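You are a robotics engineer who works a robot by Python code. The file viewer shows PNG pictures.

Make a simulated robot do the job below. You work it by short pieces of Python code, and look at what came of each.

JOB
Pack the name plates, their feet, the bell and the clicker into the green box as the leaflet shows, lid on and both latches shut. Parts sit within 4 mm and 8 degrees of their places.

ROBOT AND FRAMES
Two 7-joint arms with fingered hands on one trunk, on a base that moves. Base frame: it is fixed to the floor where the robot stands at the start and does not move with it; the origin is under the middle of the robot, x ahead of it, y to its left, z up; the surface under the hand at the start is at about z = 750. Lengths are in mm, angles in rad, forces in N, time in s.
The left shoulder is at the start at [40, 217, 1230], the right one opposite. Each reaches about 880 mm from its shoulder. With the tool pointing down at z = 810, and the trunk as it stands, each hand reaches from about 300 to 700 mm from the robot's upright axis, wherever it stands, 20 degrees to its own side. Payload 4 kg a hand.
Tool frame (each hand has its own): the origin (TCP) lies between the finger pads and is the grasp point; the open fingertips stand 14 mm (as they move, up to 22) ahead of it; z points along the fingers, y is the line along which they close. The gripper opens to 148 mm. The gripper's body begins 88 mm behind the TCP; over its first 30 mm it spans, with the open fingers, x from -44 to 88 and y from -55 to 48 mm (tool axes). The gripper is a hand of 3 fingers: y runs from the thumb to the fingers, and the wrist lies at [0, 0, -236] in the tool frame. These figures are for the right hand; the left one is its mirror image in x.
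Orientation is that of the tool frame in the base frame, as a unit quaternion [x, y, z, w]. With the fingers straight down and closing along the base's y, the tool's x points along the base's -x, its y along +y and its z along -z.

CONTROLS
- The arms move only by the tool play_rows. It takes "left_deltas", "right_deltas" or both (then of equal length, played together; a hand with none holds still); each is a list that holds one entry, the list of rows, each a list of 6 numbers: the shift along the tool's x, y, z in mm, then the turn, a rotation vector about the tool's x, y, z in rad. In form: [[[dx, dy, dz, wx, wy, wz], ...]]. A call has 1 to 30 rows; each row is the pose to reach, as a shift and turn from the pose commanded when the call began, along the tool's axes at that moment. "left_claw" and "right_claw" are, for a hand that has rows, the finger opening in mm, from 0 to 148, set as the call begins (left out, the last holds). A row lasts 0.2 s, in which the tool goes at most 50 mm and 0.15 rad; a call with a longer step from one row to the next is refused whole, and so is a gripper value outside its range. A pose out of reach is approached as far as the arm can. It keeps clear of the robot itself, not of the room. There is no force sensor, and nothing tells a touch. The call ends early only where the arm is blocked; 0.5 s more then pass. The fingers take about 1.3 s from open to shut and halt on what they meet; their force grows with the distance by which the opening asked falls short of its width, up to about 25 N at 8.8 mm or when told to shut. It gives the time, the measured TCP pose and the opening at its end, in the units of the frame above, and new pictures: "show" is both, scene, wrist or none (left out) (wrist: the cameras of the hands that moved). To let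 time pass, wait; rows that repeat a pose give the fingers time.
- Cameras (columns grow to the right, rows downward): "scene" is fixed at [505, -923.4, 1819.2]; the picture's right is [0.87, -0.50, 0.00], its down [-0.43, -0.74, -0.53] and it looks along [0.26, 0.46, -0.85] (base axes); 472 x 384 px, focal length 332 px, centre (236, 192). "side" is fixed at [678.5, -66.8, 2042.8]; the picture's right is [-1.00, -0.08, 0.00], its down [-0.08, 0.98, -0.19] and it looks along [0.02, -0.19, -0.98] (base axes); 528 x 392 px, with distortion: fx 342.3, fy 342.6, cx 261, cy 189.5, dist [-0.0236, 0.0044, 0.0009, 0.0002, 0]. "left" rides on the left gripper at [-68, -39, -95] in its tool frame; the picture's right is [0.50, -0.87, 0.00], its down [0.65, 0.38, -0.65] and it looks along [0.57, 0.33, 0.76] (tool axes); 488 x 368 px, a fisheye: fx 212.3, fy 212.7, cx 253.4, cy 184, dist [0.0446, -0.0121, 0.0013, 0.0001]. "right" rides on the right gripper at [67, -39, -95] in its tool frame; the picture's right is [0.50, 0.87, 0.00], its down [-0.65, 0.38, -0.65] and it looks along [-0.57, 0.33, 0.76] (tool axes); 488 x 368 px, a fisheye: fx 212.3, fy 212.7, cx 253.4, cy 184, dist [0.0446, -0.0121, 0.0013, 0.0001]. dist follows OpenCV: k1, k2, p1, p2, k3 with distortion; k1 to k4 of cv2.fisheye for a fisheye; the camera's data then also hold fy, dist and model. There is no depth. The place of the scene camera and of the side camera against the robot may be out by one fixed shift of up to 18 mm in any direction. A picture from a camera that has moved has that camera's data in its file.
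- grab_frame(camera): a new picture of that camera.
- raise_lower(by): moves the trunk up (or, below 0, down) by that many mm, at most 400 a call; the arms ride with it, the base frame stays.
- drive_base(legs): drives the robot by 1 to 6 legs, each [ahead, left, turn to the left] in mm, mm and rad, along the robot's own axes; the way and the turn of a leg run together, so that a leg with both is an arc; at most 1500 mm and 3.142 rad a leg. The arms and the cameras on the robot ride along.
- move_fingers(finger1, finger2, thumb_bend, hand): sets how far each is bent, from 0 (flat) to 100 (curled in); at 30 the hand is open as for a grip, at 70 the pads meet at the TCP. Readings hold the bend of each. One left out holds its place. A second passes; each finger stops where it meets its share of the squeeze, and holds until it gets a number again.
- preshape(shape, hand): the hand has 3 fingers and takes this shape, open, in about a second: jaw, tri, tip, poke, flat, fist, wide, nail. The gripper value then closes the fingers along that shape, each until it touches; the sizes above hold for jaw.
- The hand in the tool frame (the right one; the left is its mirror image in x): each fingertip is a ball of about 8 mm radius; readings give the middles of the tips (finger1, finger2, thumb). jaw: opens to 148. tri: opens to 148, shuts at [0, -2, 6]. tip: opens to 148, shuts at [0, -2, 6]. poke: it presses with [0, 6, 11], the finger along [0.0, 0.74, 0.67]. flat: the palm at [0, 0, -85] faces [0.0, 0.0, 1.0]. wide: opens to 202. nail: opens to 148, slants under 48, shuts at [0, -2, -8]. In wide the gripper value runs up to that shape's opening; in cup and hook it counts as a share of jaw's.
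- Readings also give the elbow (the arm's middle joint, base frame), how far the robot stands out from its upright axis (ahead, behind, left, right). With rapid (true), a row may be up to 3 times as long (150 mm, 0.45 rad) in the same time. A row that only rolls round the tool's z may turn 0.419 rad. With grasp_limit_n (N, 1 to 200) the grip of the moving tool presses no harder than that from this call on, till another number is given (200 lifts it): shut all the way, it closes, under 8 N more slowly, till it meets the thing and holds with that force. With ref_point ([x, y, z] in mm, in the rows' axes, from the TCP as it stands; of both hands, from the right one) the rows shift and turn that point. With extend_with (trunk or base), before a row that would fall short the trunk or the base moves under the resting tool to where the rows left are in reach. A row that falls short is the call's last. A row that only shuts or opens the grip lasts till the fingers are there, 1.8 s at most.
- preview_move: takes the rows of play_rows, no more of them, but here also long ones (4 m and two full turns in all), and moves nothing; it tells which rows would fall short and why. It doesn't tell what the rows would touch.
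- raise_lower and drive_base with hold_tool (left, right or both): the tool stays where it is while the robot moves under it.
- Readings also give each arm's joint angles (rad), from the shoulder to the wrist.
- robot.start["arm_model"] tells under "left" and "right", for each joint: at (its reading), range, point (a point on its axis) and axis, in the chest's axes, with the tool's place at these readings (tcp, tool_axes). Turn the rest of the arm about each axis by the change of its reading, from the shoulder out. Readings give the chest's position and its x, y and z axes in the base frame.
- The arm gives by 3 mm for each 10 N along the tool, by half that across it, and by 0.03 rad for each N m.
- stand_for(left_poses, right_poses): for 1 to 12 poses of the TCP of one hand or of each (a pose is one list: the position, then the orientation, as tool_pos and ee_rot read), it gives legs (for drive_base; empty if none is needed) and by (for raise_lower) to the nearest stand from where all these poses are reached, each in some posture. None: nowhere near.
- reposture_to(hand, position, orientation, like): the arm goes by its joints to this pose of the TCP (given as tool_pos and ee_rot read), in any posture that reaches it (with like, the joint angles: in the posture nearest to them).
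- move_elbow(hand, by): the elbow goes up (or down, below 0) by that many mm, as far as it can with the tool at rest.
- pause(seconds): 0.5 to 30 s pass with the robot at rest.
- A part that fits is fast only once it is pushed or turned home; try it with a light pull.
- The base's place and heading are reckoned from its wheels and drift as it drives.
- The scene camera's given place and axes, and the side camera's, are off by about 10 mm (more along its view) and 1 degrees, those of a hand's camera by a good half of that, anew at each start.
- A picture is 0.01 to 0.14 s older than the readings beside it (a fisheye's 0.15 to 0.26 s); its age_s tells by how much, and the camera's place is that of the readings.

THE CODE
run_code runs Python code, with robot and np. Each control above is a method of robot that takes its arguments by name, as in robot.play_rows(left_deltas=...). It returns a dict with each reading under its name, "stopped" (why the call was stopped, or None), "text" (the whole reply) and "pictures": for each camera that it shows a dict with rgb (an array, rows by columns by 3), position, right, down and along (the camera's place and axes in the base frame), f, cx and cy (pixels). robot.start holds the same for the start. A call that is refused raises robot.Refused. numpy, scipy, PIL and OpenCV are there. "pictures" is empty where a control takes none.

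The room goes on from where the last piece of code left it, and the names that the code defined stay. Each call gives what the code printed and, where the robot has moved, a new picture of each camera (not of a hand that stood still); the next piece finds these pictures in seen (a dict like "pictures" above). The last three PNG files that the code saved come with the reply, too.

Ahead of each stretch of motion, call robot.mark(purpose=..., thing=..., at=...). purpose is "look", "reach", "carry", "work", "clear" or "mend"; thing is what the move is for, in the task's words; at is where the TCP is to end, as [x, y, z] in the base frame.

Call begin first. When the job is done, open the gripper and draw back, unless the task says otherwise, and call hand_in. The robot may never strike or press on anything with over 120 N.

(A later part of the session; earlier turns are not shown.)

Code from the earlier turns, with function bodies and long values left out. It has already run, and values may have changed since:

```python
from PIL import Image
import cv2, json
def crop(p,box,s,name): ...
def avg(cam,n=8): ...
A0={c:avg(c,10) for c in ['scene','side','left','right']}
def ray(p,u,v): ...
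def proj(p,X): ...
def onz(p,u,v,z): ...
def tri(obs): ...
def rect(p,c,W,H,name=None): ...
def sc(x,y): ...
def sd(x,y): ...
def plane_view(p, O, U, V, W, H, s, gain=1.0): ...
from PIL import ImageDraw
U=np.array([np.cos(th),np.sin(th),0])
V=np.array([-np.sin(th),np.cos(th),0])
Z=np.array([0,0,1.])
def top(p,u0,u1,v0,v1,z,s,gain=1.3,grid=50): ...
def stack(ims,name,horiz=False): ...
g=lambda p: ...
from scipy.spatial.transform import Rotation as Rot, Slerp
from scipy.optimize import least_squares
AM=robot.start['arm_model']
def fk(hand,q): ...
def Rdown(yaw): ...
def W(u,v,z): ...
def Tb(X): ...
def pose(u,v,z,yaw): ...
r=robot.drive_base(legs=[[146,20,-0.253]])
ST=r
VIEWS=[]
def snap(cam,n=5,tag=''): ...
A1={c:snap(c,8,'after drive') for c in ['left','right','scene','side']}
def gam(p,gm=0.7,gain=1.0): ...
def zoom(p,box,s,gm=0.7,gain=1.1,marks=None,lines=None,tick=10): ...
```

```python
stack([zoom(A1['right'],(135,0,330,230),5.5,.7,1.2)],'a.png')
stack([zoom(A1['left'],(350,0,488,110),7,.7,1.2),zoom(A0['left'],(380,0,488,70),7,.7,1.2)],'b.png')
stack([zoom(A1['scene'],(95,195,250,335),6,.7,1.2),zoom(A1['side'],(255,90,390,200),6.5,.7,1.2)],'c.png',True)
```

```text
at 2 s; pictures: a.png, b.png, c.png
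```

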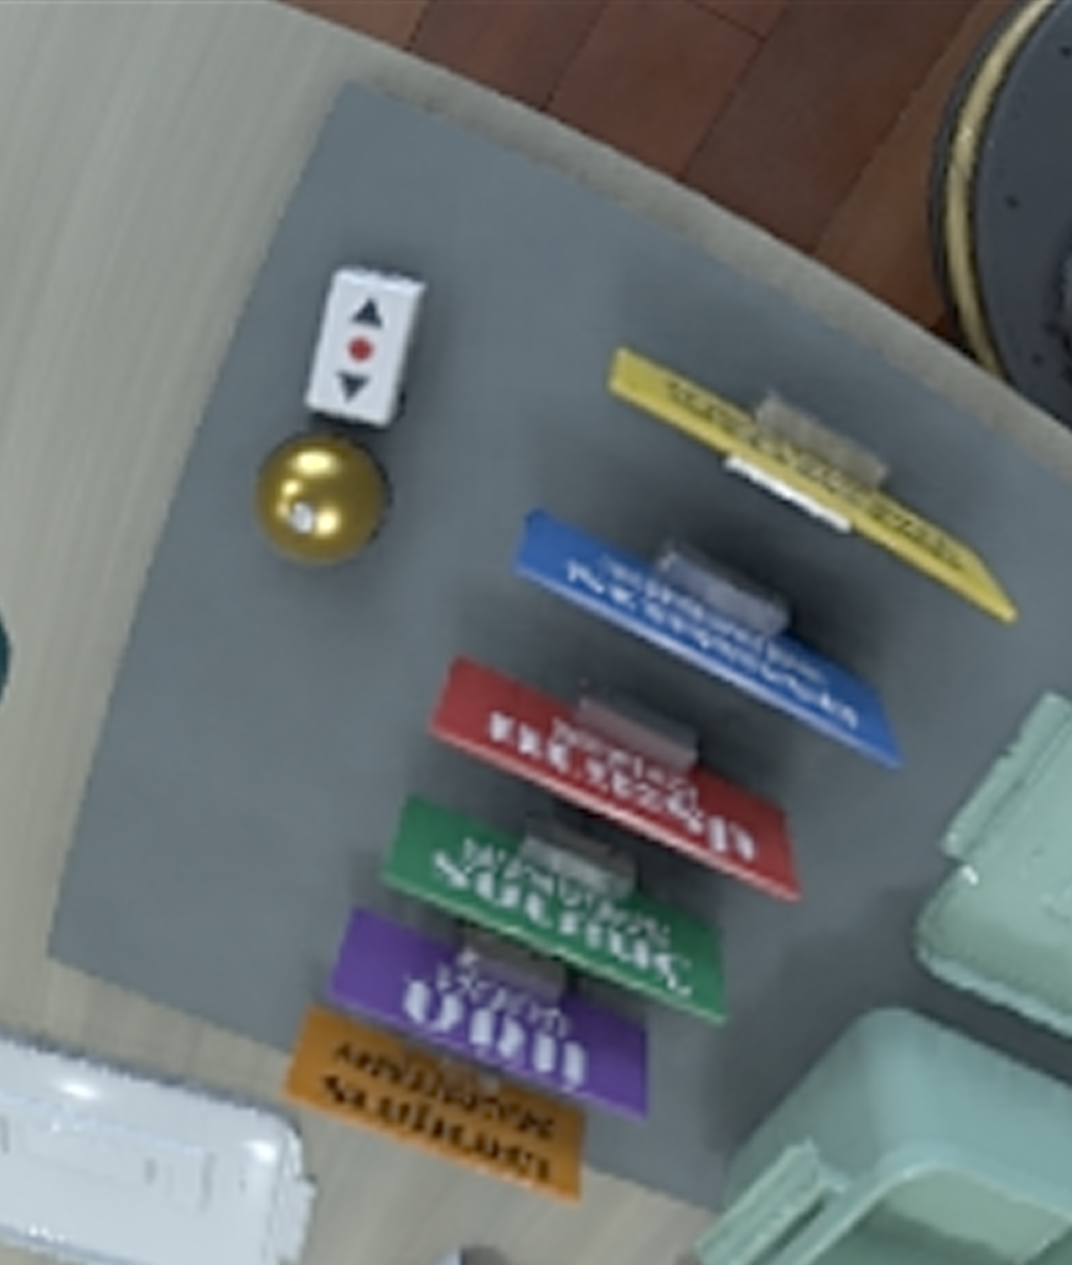

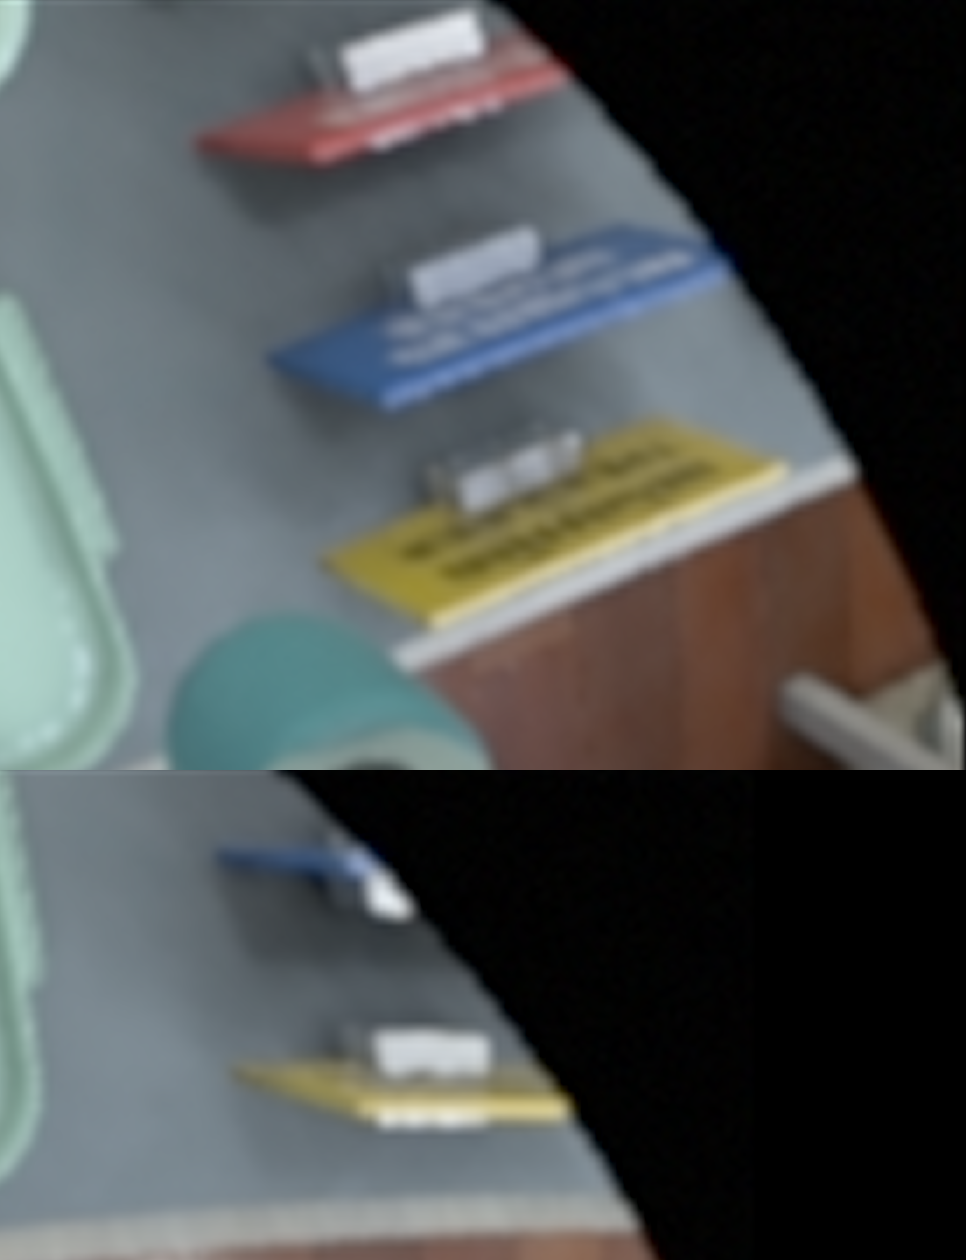

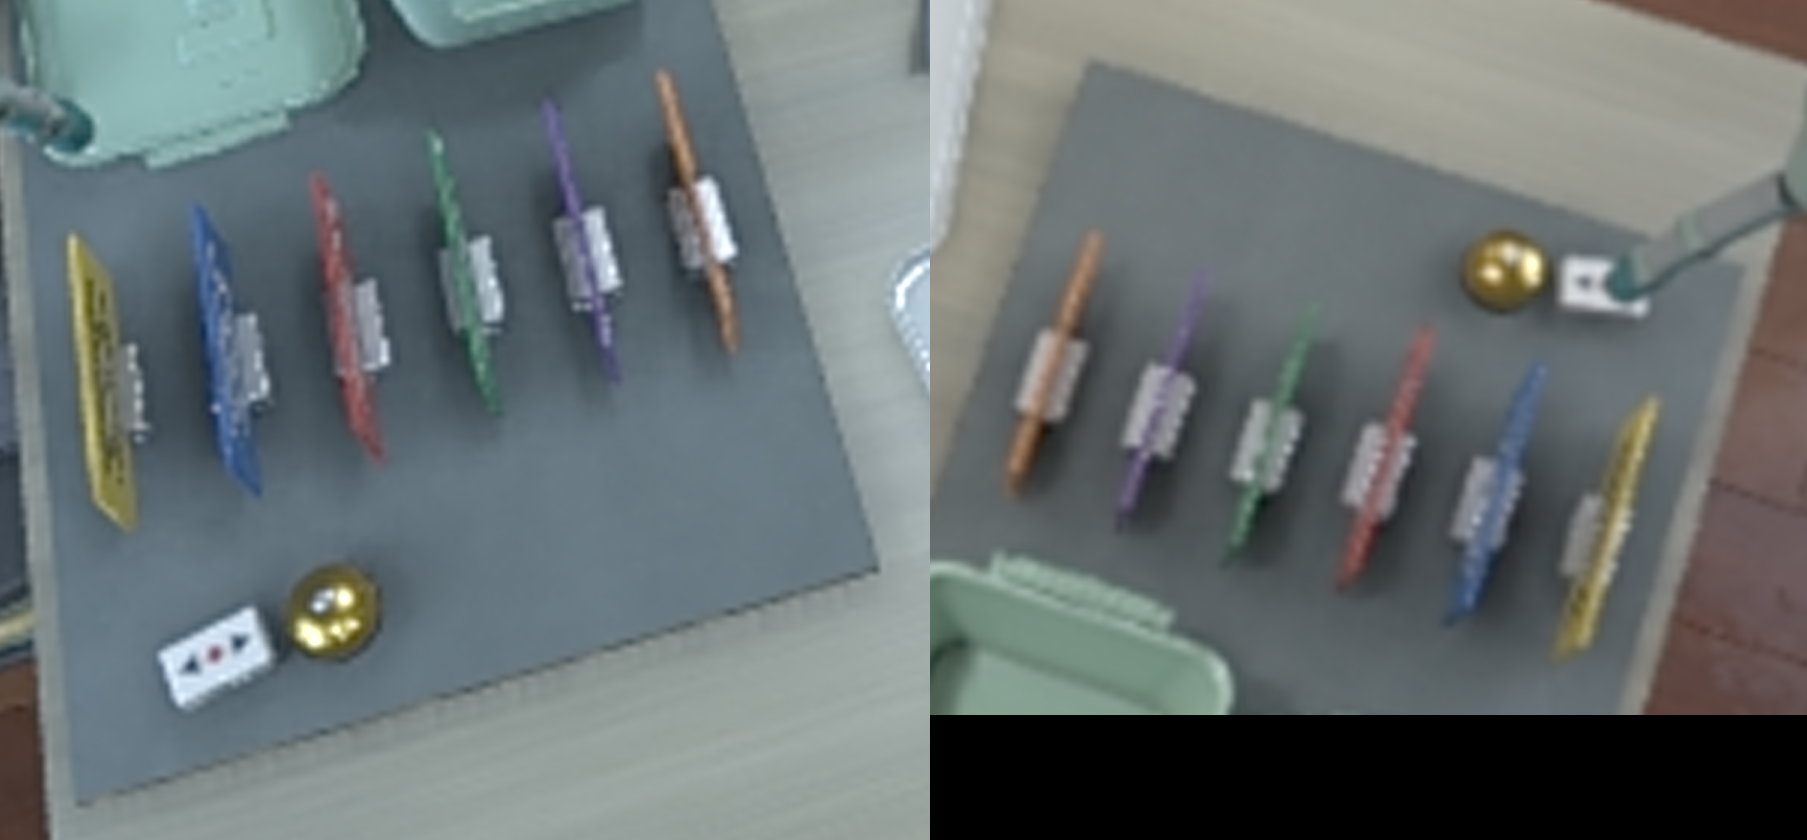

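```python
for c in A0:
    A0[c]['cam']=c;A0[c]['id']=len(VIEWS);A0[c]['pre']=c in('left','right');VIEWS.append(A0[c])
L0,R0,L1,R1,SC,SD=A0['left'],A0['right'],A1['left'],A1['right'],A1['scene'],A1['side']
OBS={}
def add(p,x0,y0,s,d,off=0.,sig=0.5):
    for k,(a,b) in d.items(): OBS.setdefault(k,{})[p['id']]=(x0+a/s+off,y0+b/s+off,sig)
add(R1,135,0,5.5,dict(mNR=(347,80),mFR=(48,953),dot=(360,349),knob=(301,517),yTR=(608,384),yTL=(1016,618),bTR=(513,571),bTL=(902,766),rTR=(430,724),rTL=(800,897),gTR=(383,877),gTL=(725,1022),pTR=(329,997),pTL=(648,1116),oTR=(284,1097),oTL=(580,1199),yBR=(620,349),bBR=(533,510),rBR=(457,657),gBR=(411,794),pBR=(355,909),oBR=(313,1009)))
add(R0,120,20,5.5,dict(dot=(260,177),knob=(170,328),yTR=(468,263),yTL=(830,566),bTR=(346,417),bTL=(693,689),rTR=(244,560),rTL=(576,798),gTR=(177,695),gTL=(490,904),pTR=(113,799),pTL=(407,982),oTR=(62,888),oTL=(332,1051),yBR=(510,226),bBR=(395,366),rBR=(301,494),gBR=(233,622),pBR=(166,722),oBR=(112,812),yBL=(821,502),bBL=(699,607),rBL=(591,713)),-.41)
add(L1,350,0,7,dict(yTL=(431,626),yTR=(791,466),yBL=(320,563),yBR=(665,418),bTL=(386,405),bBL=(267,358),rTL=(317,160),rBL=(193,145)))
add(L0,380,-110,7,dict(yTL=(362,1112),yBL=(232,1072)))
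add(SC,95,195,6,dict(mNR=(77,804),mFR=(879,569),dot=(214,653),knob=(321,602),yTL=(72,235),yTR=(94,508),yBR=(131,532),bTL=(197,203),rTL=(318,172),gTL=(433,131),pTL=(548,99),oTL=(662,70),bBR=(258,496),rBR=(380,464),gBR=(497,416),pBR=(616,383),oBR=(733,355)))
add(SD,255-930/6.5,90,6.5,dict(mNR=(1743,265),mFR=(1090,62),yTR=(1654,397),bTR=(1541,363),rTR=(1428,326),gTR=(1313,303),pTR=(1203,269),oTR=(1096,231),yBL=(1556,660),oTL=(1015,492)))
add(SD,190,90,4,dict(mFL=(19,999),mNL=(472,1166),dot=(678,178)),-.375)
add(SC,80,80,4.5,dict(mNL=(41,117)),-.39)
add(SC,130,80,10,dict(mFL=(517,74),wLF=(402,94),wRF=(467,365),wRN=(163,420)))
add(SD,125,265,10,dict(wRF=(1060,168),wRN=(1385,298),wLN=(1208,768),wLF=(893,640),flN=(1388,203),flN2=(1422,268),flF=(1115,95)))
add(R0,280,220,10,dict(wLF=(330,560),wLN=(597,452),wRF=(100,448)))
add(L0,-25,0,10,dict(wLN=(1003,414)))
add(L1,55,45,6,dict(wLF=(110,430),wRF=(355,131),wRN=(595,437),mFL=(62,375),mNL=(680,982),flN=(700,305),flN2=(694,368),flF=(510,60),trB=(807,578)),-.42)
add(L0,50,0,3.5,dict(trB=(435,161)),-.36)
add(SD,190,90,4,dict(trB=(398,862)),-.375)
CAL={c:np.zeros(6) for c in ['left','right','scene','side']}; DRIFT=np.zeros(3); VD={}; PT={}
def corr(p,cal=None,drift=None,vd=None):
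    cal=CAL[p['cam']] if cal is None else cal; drift=DRIFT if drift is None else drift
    vd=VD.get(p['id']) if vd is None else vd
    R=np.array([p['right'],p['down'],p['along']]).T; u_,s_,v_=np.linalg.svd(R);R=u_@v_; t=np.array(p['position'],float)
    t=t+R@cal[:3]; R=R@Rot.from_rotvec(cal[3:]).as_matrix()
    if p.get('pre'):
        Q=Rot.from_rotvec([0,0,drift[2]]).as_matrix(); t=Q@t+[drift[0],drift[1],0]; R=Q@R
    if vd is not None:
        t=t+vd[:3]; R=Rot.from_rotvec(vd[3:]).as_matrix()@R
    q=dict(p); q['position']=t;q['right'],q['down'],q['along']=R.T; return q
EXTRA=[]  # functions of point dict -> residual list
def ba(verbose=True):
    global DRIFT
    names=[k for k in OBS if len(OBS[k])>=2]; cams=list(CAL)
    vids=sorted({i for k in names for i in OBS[k]}); hv=[i for i in vids if VIEWS[i]['cam'] in('left','right')]
    for k in names:
        if k not in PT: PT[k]=tri([(corr(VIEWS[i]),o[0],o[1]) for i,o in OBS[k].items()])[0]
    x0=np.concatenate([CAL[c] for c in cams]+[DRIFT]+[VD.get(i,np.zeros(6)) for i in hv]+[PT[k] for k in names])
    n0=27+6*len(hv)
    byv={i:[(j,OBS[k][i]) for j,k in enumerate(names) if i in OBS[k]] for i in vids}
    byv={i:(np.array([a for a,b in L]),np.array([b for a,b in L])) for i,L in byv.items()}
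    def f(x,det=False):
        cal={c:x[6*i:6*i+6] for i,c in enumerate(cams)};dr=x[24:27];vd={i:x[27+6*j:33+6*j] for j,i in enumerate(hv)};P=x[n0:].reshape(-1,3)
        res=[];D={}
        for i in vids:
            p=corr(VIEWS[i],cal[VIEWS[i]['cam']],dr,vd.get(i,np.zeros(6)));j,o=byv[i]
            e=(proj(p,P[j])-o[:,:2]);D[i]=(j,e);res.append((e/o[:,2:]).ravel())
        for c in cams: res.append(cal[c]/(np.array([3.5]*3+[.007]*3) if c in('left','right') else np.array([15,15,25]+[.012]*3)))
        res.append(dr/[3,3,.006])
        for i in hv: res.append(vd[i]/np.array([.5]*3+[.002]*3))
        pd=dict(zip(names,P))
        for g_ in EXTRA: res.append(np.atleast_1d(g_(pd,cal)))
        return D if det else np.concatenate(res)
    s=least_squares(f,x0,loss='soft_l1',f_scale=2.,x_scale='jac',max_nfev=40);x=s.x
    for i,c in enumerate(cams): CAL[c]=x[6*i:6*i+6]
    DRIFT=x[24:27]
    for j,i in enumerate(hv): VD[i]=x[27+6*j:33+6*j]
    for k,P in zip(names,x[n0:].reshape(-1,3)): PT[k]=P
    sd_=np.sqrt(np.diag(np.linalg.pinv(s.jac.T@s.jac)))
    if verbose:
        for i,c in enumerate(cams): print(c,CAL[c][:3].round(1),np.degrees(CAL[c][3:]).round(2),'+-',sd_[6*i:6*i+3].round(1),np.degrees(sd_[6*i+3:6*i+6]).round(2))
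        print('drift',DRIFT.round(3))
        for i,(j,e) in f(x,True).items(): print(i,VIEWS[i]['cam'],'rms %.2f'%np.sqrt((e**2).mean()),[(names[a],b.round(1).tolist()) for a,b in zip(j,e) if np.abs(b).max()>1.0])
EXTRA.append(lambda P,c:np.array([P[k][2]-P['mNR'][2] for k in['mFR','mFL','mNL']])/0.5)
EXTRA.append(lambda P,c:np.array([P[a+b][2]-P['yTL'][2] for a in 'ybrgpo' for b in['TL','TR']])/0.5)
EXTRA.append(lambda P,c:np.array([P[k][2]-P['wLF'][2] for k in['wLN','wRF','wRN']])/0.5)
np.set_printoptions(suppress=True,linewidth=170)
ba()
for k in PT: print(k,Tb(PT[k]).round(1),end='; ')
```

```text
left [-0.5  2.2  1.8] [-0.13 -0.28  0.63] +- [3.3 2.8 2.8] [0.25 0.24 0.25]
right [-1.6  0.7  0.4] [-0.29 -0.04 -0.16] +- [2.9 3.  2.8] [0.22 0.23 0.25]
scene [10.9  5.3  1.5] [-0.49  0.13 -0.21] +- [7.3 5.8 8.2] [0.25 0.32 0.27]
side [ -0.3 -16.    8.7] [-0.07 -0.5  -0.53] +- [8.5 8.8 9.2] [0.39 0.38 0.27]
drift [0.694 0.183 0.005]
0 left rms 0.25 []
1 right rms 0.21 []
2 scene rms 0.31 [('yTR', [1.0, -1.0])]
3 side rms 0.55 [('oTL', [-0.0, -2.8])]
6 left rms 0.15 []
7 right rms 0.25 []
mNR [ 405.7 -522.7  764.1]; mFR [ 819.6 -519.4  764.1]; dot [ 484.  -475.   785.8]; knob [ 542.1 -468.6  800.4]; yTR [ 448.8 -399.1  831.2]; yTL [ 446.2 -248.   831.1]; bTR [ 514.6 -397.2  831.1]; bTL [ 512.  -247.6  831.1]; rTR [ 579.4 -397.2  831. ]; rTL [ 577.3 -247.1  831.1]; gTR [ 645.9 -388.6  831.1]; gTL [ 643.8 -238.9  831.1]; pTR [ 711.6 -387.2  831.1]; pTL [ 708.  -238.3  831. ]; oTR [ 777.  -386.5  831.2]; oTL [ 773.7 -237.6  831. ]; yBR [ 447.  -398.   773.2]; bBR [ 512.7 -396.9  773.6]; rBR [ 578.  -396.1  773.2]; gBR [ 642.8 -387.9  775.3]; pBR [ 708.6 -387.5  775.5]; oBR [ 774.6 -386.1  775.2]; yBL [ 446.5 -248.   772.1]; bBL [ 511.9 -248.9  769.3]; rBL [ 578.1 -247.4  770.5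]; mFL [814.6 434.2 764.1]; mNL [399.8 432.4 764.1]; wLF [760.4 363.  828.1]; wRF [756.9 200.4 828.1]; wRN [634.8 205.2 828.1]; wLN [641.2 366.4 828. ]; flN [642.9 179.3 766.2]; flN2 [626.1 196.8 765.9]; flF [750.2 176.6 766.5]; trB [538.9 213.4 772.4];
at 2 s; pictures: none, as the robot has not moved
```

```python
def rrect(cu,cv,z,du,dv,r,yaw=0,n=8,m=10):
    pts=[]
    C=[(du/2-r,dv/2-r),(-du/2+r,dv/2-r),(-du/2+r,-dv/2+r),(du/2-r,-dv/2+r)]
    for k,(a,b) in enumerate(C):
        arc=[(a+r*np.cos(t),b+r*np.sin(t)) for t in np.linspace(k*np.pi/2,(k+1)*np.pi/2,n)]
        pts+=arc
        a2,b2=C[(k+1)%4];t=(k+1)*np.pi/2;nx=np.array((a2+r*np.cos(t),b2+r*np.sin(t)))
        pts+=[tuple(np.array(arc[-1])*(1-s)+nx*s) for s in np.linspace(0,1,m)[1:-1]]
    pts.append(pts[0]);pts=np.array(pts);c,s=np.cos(np.radians(yaw)),np.sin(np.radians(yaw))
    return np.array([W(cu+c*a-s*b,cv+s*a+c*b,z) for a,b in pts])
def fitcurve(model,x0,obs,prior=None):
    # obs: list of (view, curve index, pixel list); distance of picked pixels to the projected curve
    def f(x):
        C=model(x);res=[]
        for p,ci,px in obs:
            q=proj(corr(p),C[ci]);a=q[:-1];d=q[1:]-a
            for w in px:
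                t=np.clip(((w-a)*d).sum(1)/np.maximum((d*d).sum(1),1e-9),0,1);e=w-(a+t[:,None]*d);k=np.argmin((e*e).sum(1))
                res.append(np.hypot(*e[k])*np.sign(np.cross(d[k],e[k])))
        if prior is not None: res+=list((x-x0)/np.array(prior)*0.4)
        return np.array(res)
    s=least_squares(f,np.array(x0,float),loss='soft_l1',f_scale=.7);return s.x,np.sqrt((s.fun**2).mean())
def px(x0,y0,s,L,off=0): return [np.array([x0+a/s+off,y0+b/s+off]) for a,b in L]
obs=[(SC,0,px(135,120,9,[(300,115),(200,130),(420,82),(480,73),(525,105),(570,255),(620,430),(640,500),(605,542),(400,588),(205,634),(160,595),(125,390),(93,200),(110,150)])),
(SD,0,px(222-85,168,9,[(1075,82),(1030,105),(970,250),(900,450),(852,600),(870,677),(1050,738),(1240,803),(1300,775),(1440,370),(1468,260),(1430,205),(1250,140)])),
(L1,0,px(125,0,5,[(60,20),(200,215),(350,400),(410,422),(500,395),(700,272),(900,165),(1100,72),(1138,20)],-.4)),
(R1,0,px(240,100,6,[(170,845),(270,740),(360,668),(450,680),(600,738),(735,797),(745,825),(620,920),(500,985),(300,945)],-.42)),
(R0,0,px(180,110,5.5,[(110,720),(200,660),(310,588),(480,675),(650,760),(650,790),(560,835),(250,825)],-.41)),
(SD,1,px(222-85,168,9,[(1200,222),(1350,280),(1345,460),(1290,640),(1000,400),(935,590),(1060,215)])),
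(SC,1,px(135,120,9,[(250,325),(400,290),(225,490),(243,590),(545,380)])),
(L1,1,px(125,0,5,[(340,140),(420,255),(550,245),(700,170),(880,65)],-.4))]
bm=lambda x:[rrect(x[0],x[1],x[2],x[3],x[4],x[5],x[6]),rrect(x[0],x[1],767,x[7],x[8],x[9],x[6])]
BX,e=fitcurve(bm,[712,-35,880,175,240,25,0,140,210,15],obs,[50,50,50,50,50,20,10,50,50,5]);print(BX.round(1),e)
C=bm(BX)
stack([zoom(corr(SC),(135,120,220,215),8,.8,1.2,lines=C),zoom(corr(SD),(222,168,312,268),8,.8,1.2,lines=C)],'a.png',True)
stack([zoom(corr(L1),(125,0,385,100),4,.8,1.2,lines=C),zoom(corr(R1),(250,175,380,275),6,.8,1.2,lines=C)],'b.png')
```

```text
[714.2 -42.8 882.4 182.3 242.3  27.7   0.5 142.5 210.7  14.8] 0.679373150025335
at 2 s; pictures: a.png, b.png
```

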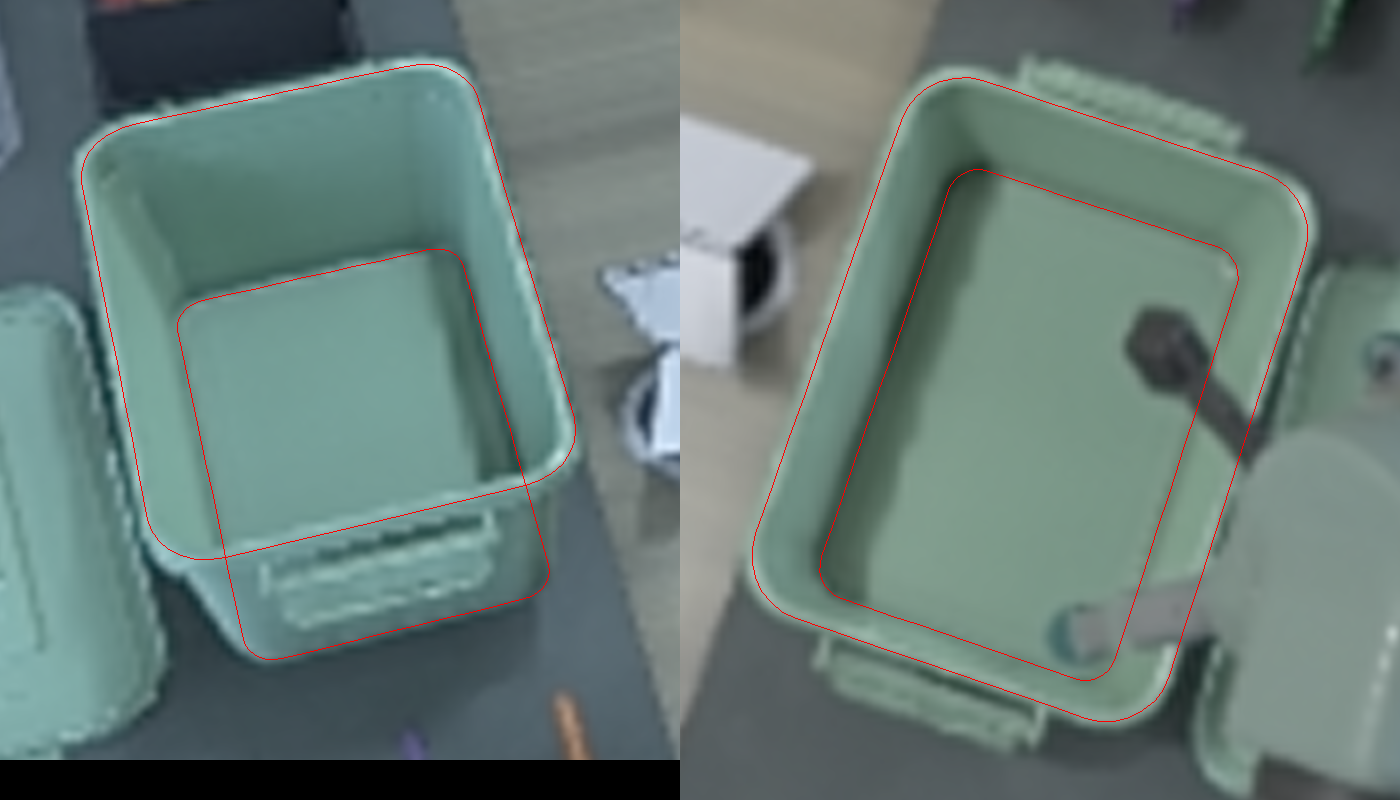

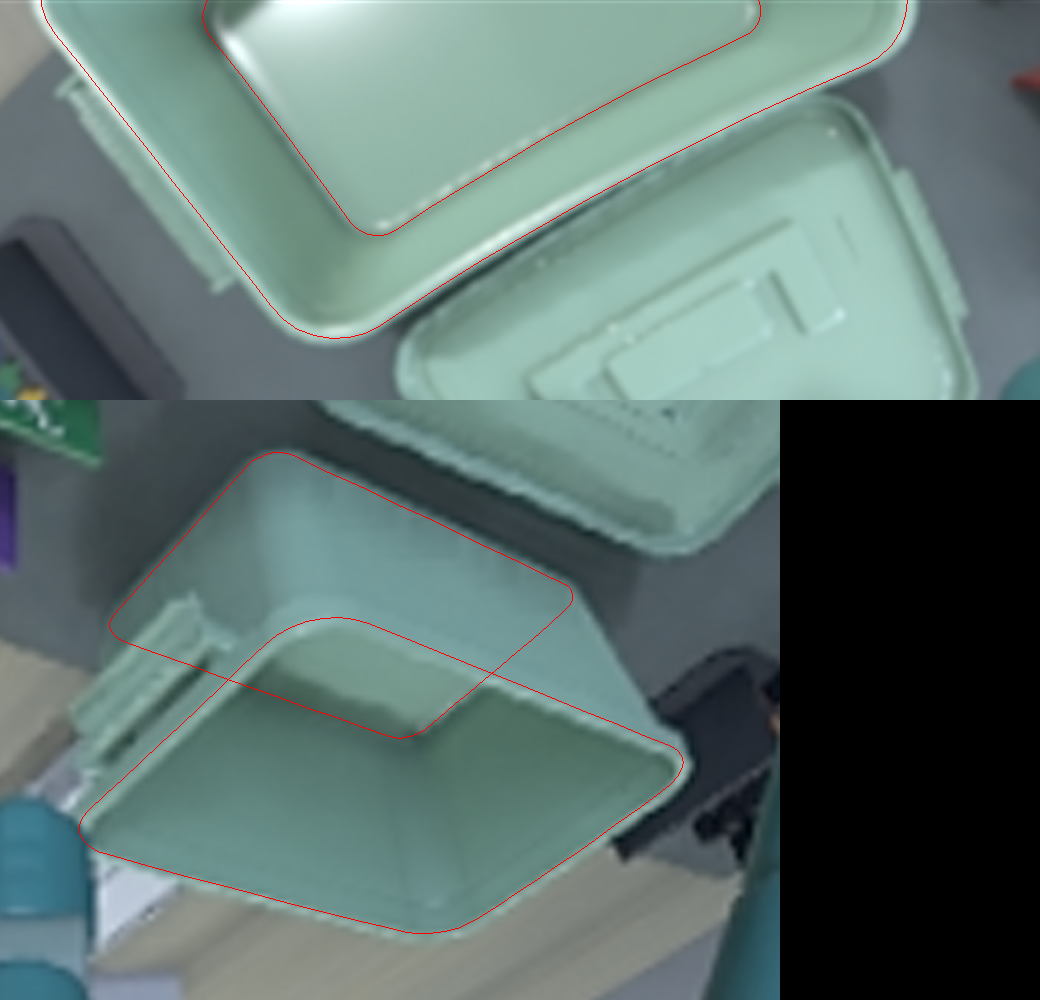

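```python
def mpose(r,h): return np.array(r[h+'_tool_pos'],float),Rot.from_quat(r[h+'_ee_rot']).as_matrix()
CMD={h:mpose(ST,h) for h in('left','right')}
def Rt(yaw,lean_u=0,lean_v=0):
    # lean_u>0: fingers point away from the robot (wrist nearer); lean_v>0: fingers point to the left
    return Rot.from_rotvec(-V*np.radians(lean_u)+U*np.radians(lean_v)).as_matrix()@Rdown(yaw)
def ypr(R):
    z=R[:,2]; ax=np.cross(-Z,z); s=np.linalg.norm(ax); rv=ax/s*np.arcsin(min(1,s)) if s>1e-9 else np.zeros(3)
    if z[2]>0: rv=ax/s*(np.pi-np.arcsin(min(1,s)))
    R0=Rot.from_rotvec(-rv).as_matrix()@R; y=R0[:,1]
    return np.degrees([np.arctan2(-y@U,y@V),-rv@V,rv@U])
def cur(h,ref=None):
    p,R=CMD[h]; a=ypr(R)
    if ref is None: ref=YAW[h]
    a[0]+=360*np.round((ref-a[0])/360); return np.r_[Tb(p),a]
YAW={'left':0.,'right':0.}
def dense(way,blend=30.):
    # way: list of 6-vectors (u,v,z,yaw,lean_u,lean_v); corners rounded
    way=[np.array(w,float) for w in way]; sc_=np.array([1,1,1,5.8,5.8,5.8]); out=[way[0]]
    B=blend if hasattr(blend,'__len__') else [blend]*len(way)
    for i in range(1,len(way)-1):
        a,b,c=way[i-1:i+2]; la=np.linalg.norm((a-b)*sc_); lc=np.linalg.norm((c-b)*sc_)
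        if la<1e-6 or lc<1e-6: out.append(b); continue
        p0=b+(a-b)*min(B[i-1]/la,.5 if i>1 else .9); p2=b+(c-b)*min(B[i-1]/lc,.5 if i<len(way)-2 else .9)
        for t in np.linspace(0,1,12): out.append((1-t)**2*p0+2*t*(1-t)*b+t*t*p2)
    out.append(way[-1]); return np.array(out)
def cost(D,vmax,wmax):
    d=np.diff(D,axis=0); return np.r_[0,np.cumsum(np.maximum(np.linalg.norm(d[:,:3],axis=1)/vmax,np.radians(np.linalg.norm(d[:,3:],axis=1))/wmax)+1e-9)]
def profile(n,ease):
    w=np.ones(n)
    for k,e in enumerate(ease[0]):
        if k<n: w[k]=min(w[k],e)
    for k,e in enumerate(ease[1]):
        if k<n: w[n-1-k]=min(w[n-1-k],e)
    return w
def plan(ways,vmax=44,wmax=.135,blend=30.,n=None,ease=((.5,),(.35,.7))):
    Ds={h:dense([cur(h)]+[list(w)+[0]*(6-len(w)) for w in ways[h]],blend[h] if isinstance(blend,dict) else blend) for h in ways}
    Cs={h:cost(D,vmax,wmax) for h,D in Ds.items()}; tot=max(c[-1] for c in Cs.values())
    if n is None:
        n=1
        while profile(n,ease).sum()<tot: n+=1
    w=profile(n,ease); s=np.cumsum(w)/w.sum()
    return {h:np.stack([np.interp(s*Cs[h][-1],Cs[h],Ds[h][:,k]) for k in range(6)],1) for h in ways}
def torows(h,P,frm=None):
    p0,R0=CMD[h] if frm is None else frm; rows=[]; last=np.zeros(3)
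    for w in P:
        rv=Rot.from_matrix(R0.T@Rt(*w[3:])).as_rotvec(); a=np.linalg.norm(rv)
        if a>1e-6:
            alt=rv*(1-2*np.pi/a)
            if np.linalg.norm(alt-last)<np.linalg.norm(rv-last): rv=alt
        last=rv; rows.append([round(float(x),3) for x in R0.T@(W(*w[:3])-p0)]+[round(float(x),5) for x in rv])
    return rows
def preview(Ps):
    k={h+'_deltas':[torows(h,P)] for h,P in Ps.items()}
    r=robot.preview_move(**k); print(r['text']); return r
for h in CMD: print(h,cur(h).round(1))
Ps=plan({'left':[(696,365,1000,0)],'right':[(560,-100,1060,90,5),(696,203,1000,180,12)]})
print(len(Ps['left'])); r=preview(Ps); print(r.keys())
Ps=plan({'left':[(696,365,1000,0)],'right':[(560,-100,1060,-90,5),(696,203,1000,-180,12)]})
r=preview(Ps)
```

```text
left [ 594.5   12.7 1086.4   -0.4    0.     0. ]
right [ 449.8 -380.9 1093.4   -0.5    0.     0. ]
25
right hand would fall short: row 13, 14, 15, 16, 17, 18, 19, 20, 21, 22, 23, 24, 25 (row 13: joint 1, 2 at its end (1 is at the shoulder); short by 9.0 mm and 0.035 rad; no clear posture reaches the last pose from here; it does with the base 141.0 mm ahead and 141.0 to the left; with extend_with the robot looks for a place from which the rows are in reach)
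left fingertips at the last pose, as now bent (base frame): [[843.0, 210.0, 995.0], [705.0, 244.0, 995.0], [744.0, 107.0, 995.0]]
right fingertips at the last pose, as now bent (base frame): [[782.0, -28.0, 1010.0], [647.0, 6.0, 980.0], [744.0, 109.0, 995.0]]
dict_keys(['stopped', 'text', 'right hand would fall short', 'left fingertips at the last pose, as now bent (base frame)', 'right fingertips at the last pose, as now bent (base frame)', 'pictures'])
right hand would fall short: row 7, 8, 9, 10, 11, 12, 13, 14, 15, 16, 17, 18, 19, 20, 21, 22, 23, 24, 25 (row 7: joint 2, 7 at its end (1 is at the shoulder); short by 13.0 mm and 0.07 rad; no clear posture reaches the last pose from here; it does with the base 141.0 mm ahead and 141.0 to the left; with extend_with the robot looks for a place from which the rows are in reach)
left fingertips at the last pose, as now bent (base frame): [[843.0, 210.0, 995.0], [705.0, 244.0, 995.0], [744.0, 107.0, 995.0]]
right fingertips at the last pose, as now bent (base frame): [[782.0, -28.0, 1010.0], [647.0, 6.0, 980.0], [744.0, 108.0, 995.0]]
at 2 s; pictures: scene, side
```

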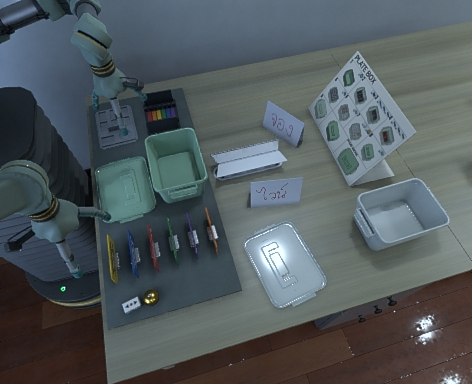

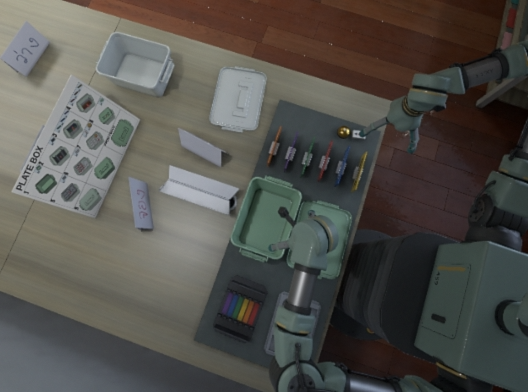

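```python
S_=corr(SC)
for x,y in [(240,735),(350,712)]: print('floor/wall',Tb(onz(S_,x/4-.5,y/4-.5,0)).round())
for x,y in [(86,95),(250,63)]: print('table left edge',Tb(onz(S_,x,y,762)).round())
def chest(r): return np.array(r['chest position'],float),np.array(r['chest axes'],float).T
def jac(h,q):
    p,R,_=fk(h,q);J=np.zeros((6,7))
    for i in range(7):
        d=np.array(q,float);d[i]+=1e-4;p2,R2,_=fk(h,d);J[:3,i]=(p2-p)/1e-4;J[3:,i]=Rot.from_matrix(R2@R.T).as_rotvec()/1e-4*200
    return p,R,J
def simik(h,P,q,r=None,dz=0,show=3):
    c,Rc=chest(r or ST);c=c+[0,0,dz];q=np.array(q,float);lo,hi=np.array(AM[h]['range']).T
    for k,w in enumerate(P):
        pt=Rc.T@(W(*w[:3])-c);Rg=Rc.T@Rt(*w[3:])
        for it in range(25):
            p,R,J=jac(h,q);e=np.r_[pt-p,Rot.from_matrix(Rg@R.T).as_rotvec()*200]
            if np.abs(e).max()<.05:break
            wt=np.clip(np.minimum(q-lo,hi-q)/0.3,.02,1);Jw=J*wt
            dq=wt*(Jw.T@np.linalg.solve(Jw@Jw.T+np.eye(6)*4,e));q=np.clip(q+dq*min(1,.2/np.abs(dq).max()),lo,hi)
        if show and (k%show==0 or k==len(P)-1): print(k,np.round(w),q.round(2),'elbow',Tb(c+Rc@fk(h,q)[2][3]).round(),'err %.1f'%np.abs(e).max())
    return q
CMD['left']=(CMD['left'][0]-[0,0,110],CMD['left'][1])
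P=plan({'left':[(699,362,900,0),(699,362,830,0),(699,362,980,0),(714,36,980,0),(714,36,830,0)]})['left']
simik('left',P,ST['left_joint angles'],dz=-110)
CMD['left']=(CMD['left'][0]+[0,0,110],CMD['left'][1])
crop(gam(L1,.7),(180,150,300,300),6,'a.png')
```

```text
floor/wall [-54. 649.   0.]
floor/wall [120. 647.   0.]
table left edge [391. 505. 762.]
table left edge [1167.  518.  762.]
0 [600.  33. 972.  -0.   0.   0.] [ 1.75  0.23 -1.54  1.67 -2.04  1.99 -0.77] elbow [ 541.  305. 1187.] err 0.0
3 [636. 153. 946.  -0.   0.   0.] [ 1.73  0.51 -1.61  1.73 -2.06  1.94 -0.98] elbow [ 515.  404. 1172.] err 0.0
6 [672. 273. 919.  -0.   0.   0.] [ 1.71  0.73 -1.69  1.63 -2.06  1.88 -1.27] elbow [ 477.  473. 1159.] err 0.0
9 [699. 362. 857.   0.   0.   0.] [ 1.61  0.82 -1.72  1.44 -2.06  1.74 -1.48] elbow [ 458.  499. 1126.] err 0.0
12 [699. 361. 961.   0.   0.   0.] [ 1.82  0.8  -1.75  1.41 -2.03  1.95 -1.6 ] elbow [ 454.  494. 1184.] err 0.0
15 [705. 241. 980.   0.   0.   0.] [ 1.82  0.58 -1.69  1.42 -2.02  1.98 -1.38] elbow [ 498.  428. 1196.] err 0.0
18 [710. 113. 980.   0.   0.   0.] [ 1.79  0.3  -1.64  1.29 -2.02  1.98 -1.23] elbow [ 535.  330. 1195.] err 0.0
21 [714.  36. 918.   0.   0.   0.] [ 1.67  0.11 -1.64  1.15 -2.07  1.89 -1.13] elbow [ 549.  262. 1153.] err 0.0
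24 [714.  36. 830.   0.   0.   0.] [ 1.51  0.1  -1.66  1.14 -2.13  1.76 -1.07] elbow [ 550.  260. 1096.] err 0.0
at 2 s; pictures: a.png
```

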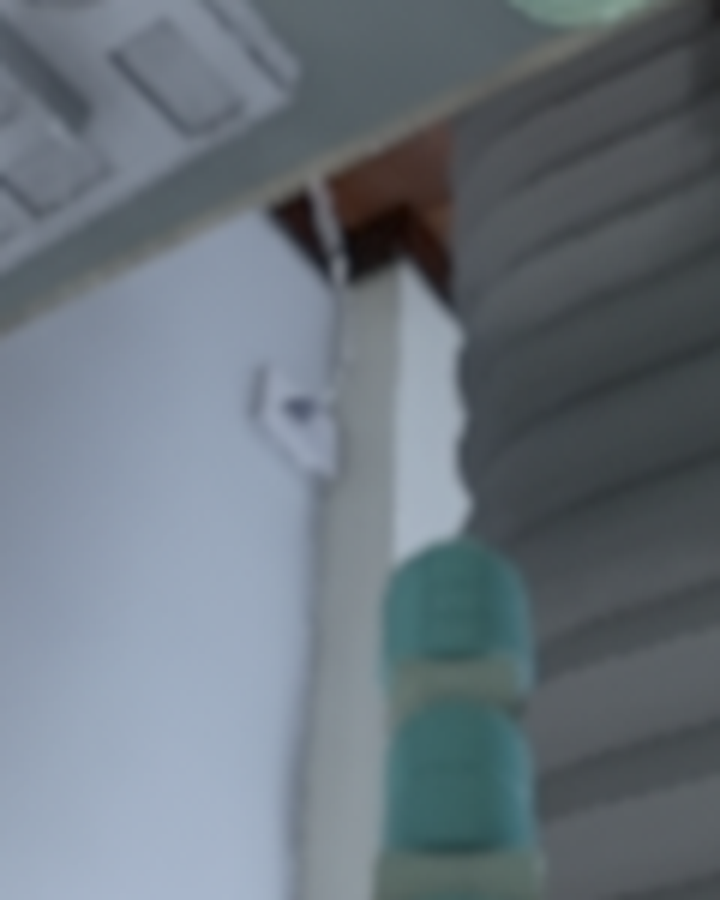

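```python
LOG=[]
def status(r,hs=('left','right')):
    for h in hs:
        p,R=mpose(r,h);a=ypr(R);c=cur(h);a[0]+=360*np.round((c[3]-a[0])/360)
        print(h,'at',np.r_[Tb(p),a].round(1),'cmd-err',(np.r_[Tb(p),a]-c).round(1),'open',r[h+'_opening'],'bend',r[h+'_bend'],'\n   tips',r[h+'_fingertips'],'q',np.round(r[h+'_joint angles'],2),'elbow',Tb(r[h+'_elbow']).round())
    print('t',r['t'],'stopped',r['stopped'],'chest z',r['chest position'][2])
def snap(cam,n=5,tag=''):
    fr=[robot.grab_frame(camera=cam) for i in range(n)]
    p=dict(fr[-1]['pictures'][cam]); p['rgb']=np.mean([f['pictures'][cam]['rgb'].astype(np.float32) for f in fr],0)
    p['cam']=cam;p['tag']=tag;p['st']={k:v for k,v in ST.items() if k!='pictures'}
    p['id']=len(VIEWS);VIEWS.append(p);return p
def play(Ps,claw=None,quiet=False,**kw):
    global ST
    n=len(next(iter(Ps.values())))
    for i in range(0,n,30):
        k={h+'_deltas':[torows(h,P[i:i+30])] for h,P in Ps.items()}
        if i==0:
            for h,c in (claw or {}).items(): k[h+'_claw']=c
        r=robot.play_rows(**k,**kw); ST=r; LOG.append({a:b for a,b in r.items() if a!='pictures'})
        for h,P in Ps.items():
            w=P[i:i+30][-1]; CMD[h]=(W(*w[:3]),Rt(*w[3:])); YAW[h]=w[3]
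        if r['stopped']:
            print('STOPPED',r['text']); break
    if not quiet: status(r,list(Ps))
    return r
def go(h,*way,claw=None,vmax=44,wmax=.135,blend=30.,n=None,ease=((.5,),(.35,.7)),check=True,**kw):
    Ps=plan({h:way},vmax,wmax,blend,n,ease)
    if check:
        P=Ps[h]; P=P[np.unique(np.linspace(0,len(P)-1,min(30,len(P))).round().astype(int))]
        t=robot.preview_move(**{h+'_deltas':[torows(h,P)]})['text']
        if 'fall short' in t and 'would fall short: none' not in t and 'no row' not in t: raise RuntimeError(t)
    return play(Ps,None if claw is None else {h:claw},**kw)
def mark(purpose,thing,w): robot.mark(purpose=purpose,thing=thing,at=[round(float(x),1) for x in W(*w[:3])])
mark('reach','rack',(699,362,830))
r=robot.raise_lower(by=-110); ST=r
for h in CMD: CMD[h]=(CMD[h][0]+[0,0,-110],CMD[h][1])
status(r)
L2=snap('left');R2=snap('right')
print(robot.preview_move(left_deltas=[torows('left',plan({'left':[(699,362,905,0)]})['left'])])['text'])
```

```text
left at [595.6  12.4 977.5  -0.4  -0.1  -0. ] cmd-err [ 1.1 -0.3  1.1  0.  -0.1 -0. ] open 147.9 bend [30.0, 30.0, 30.0] 
   tips [[-71.7, 40.3, 6.4], [70.8, 41.4, 6.1], [0.0, -81.7, 6.4]] q [ 1.76  0.18 -1.52  1.67 -2.04  2.   -0.74] elbow [ 542.  291. 1195.]
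right at [ 450.8 -380.7  983.8   -0.5   -0.1    0.1] cmd-err [ 1.   0.2  0.4  0.  -0.1  0.1] open 148.0 bend [30.0, 30.0, 30.0] 
   tips [[70.9, 41.4, 6.1], [-71.0, 40.7, 5.6], [-0.5, -81.8, 6.4]] q [ 0.03  2.05 -0.03  2.22 -1.63  1.53  1.7 ] elbow [ 206. -505. 1287.]
t 4.4 stopped None chest z 1118.3
every row is in reach
left fingertips at the last pose, as now bent (base frame): [[845.0, 206.0, 900.0], [707.0, 240.0, 900.0], [746.0, 104.0, 900.0]]
at 4 s; pictures: scene, right, left, side
```

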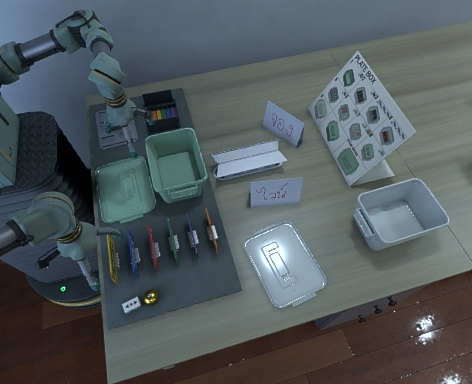

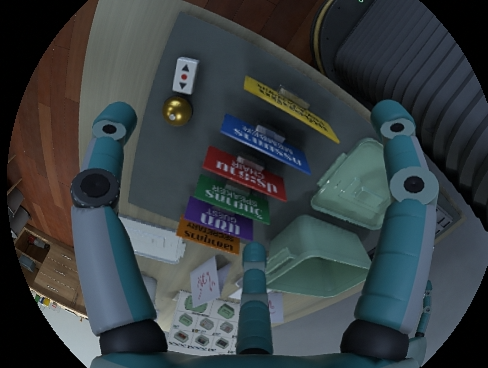

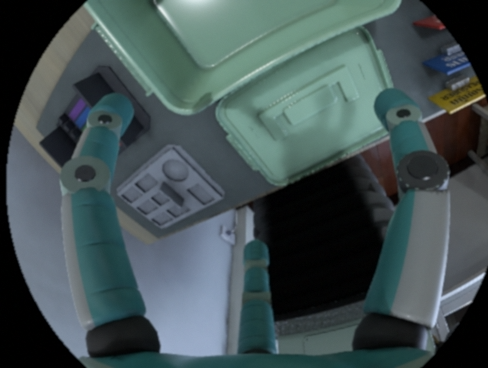

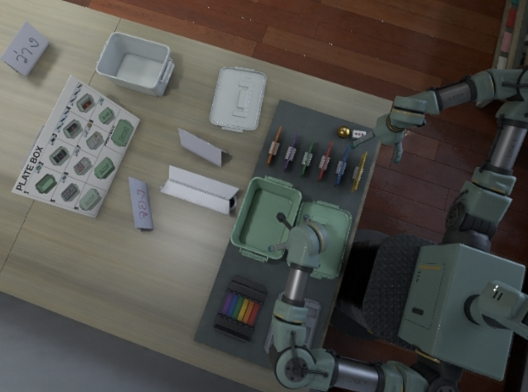

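```python
def go(h,*way,claw=None,vmax=44,wmax=.135,blend=30.,n=None,ease=((.5,),(.35,.7)),check=True,**kw):
    Ps=plan({h:way},vmax,wmax,blend,n,ease)
    if check:
        P=Ps[h]; P=P[np.unique(np.linspace(0,len(P)-1,min(30,len(P))).round().astype(int))]
        t=robot.preview_move(**{h+'_deltas':[torows(h,P)]})['text']
        if 'every row is in reach' not in t: raise RuntimeError(t)
    return play(Ps,None if claw is None else {h:claw},**kw)
go('left',(640,170,970,0),(699,355,915,0),claw=70,blend=80)
L3=snap('left'); S3=snap('scene'); D3=snap('side')
zoom(L3,(0,0,488,368),3,.6,1.2).save('a.png')
```

```text
left at [697.9 352.8 914.7   0.1  -0.4   0.1] cmd-err [-1.1 -2.2 -0.3  0.1 -0.4  0.1] open 70.6 bend [51.0, 51.0, 51.0] 
   tips [[-36.9, 21.7, 5.6], [36.2, 21.5, 6.3], [-0.1, -42.9, 5.8]] q [ 1.75  0.82 -1.75  1.47 -2.03  1.86 -1.51] elbow [ 455.  498. 1159.]
t 7.7 stopped None chest z 1116.7
at 8 s; pictures: scene, left, side, a.png
```

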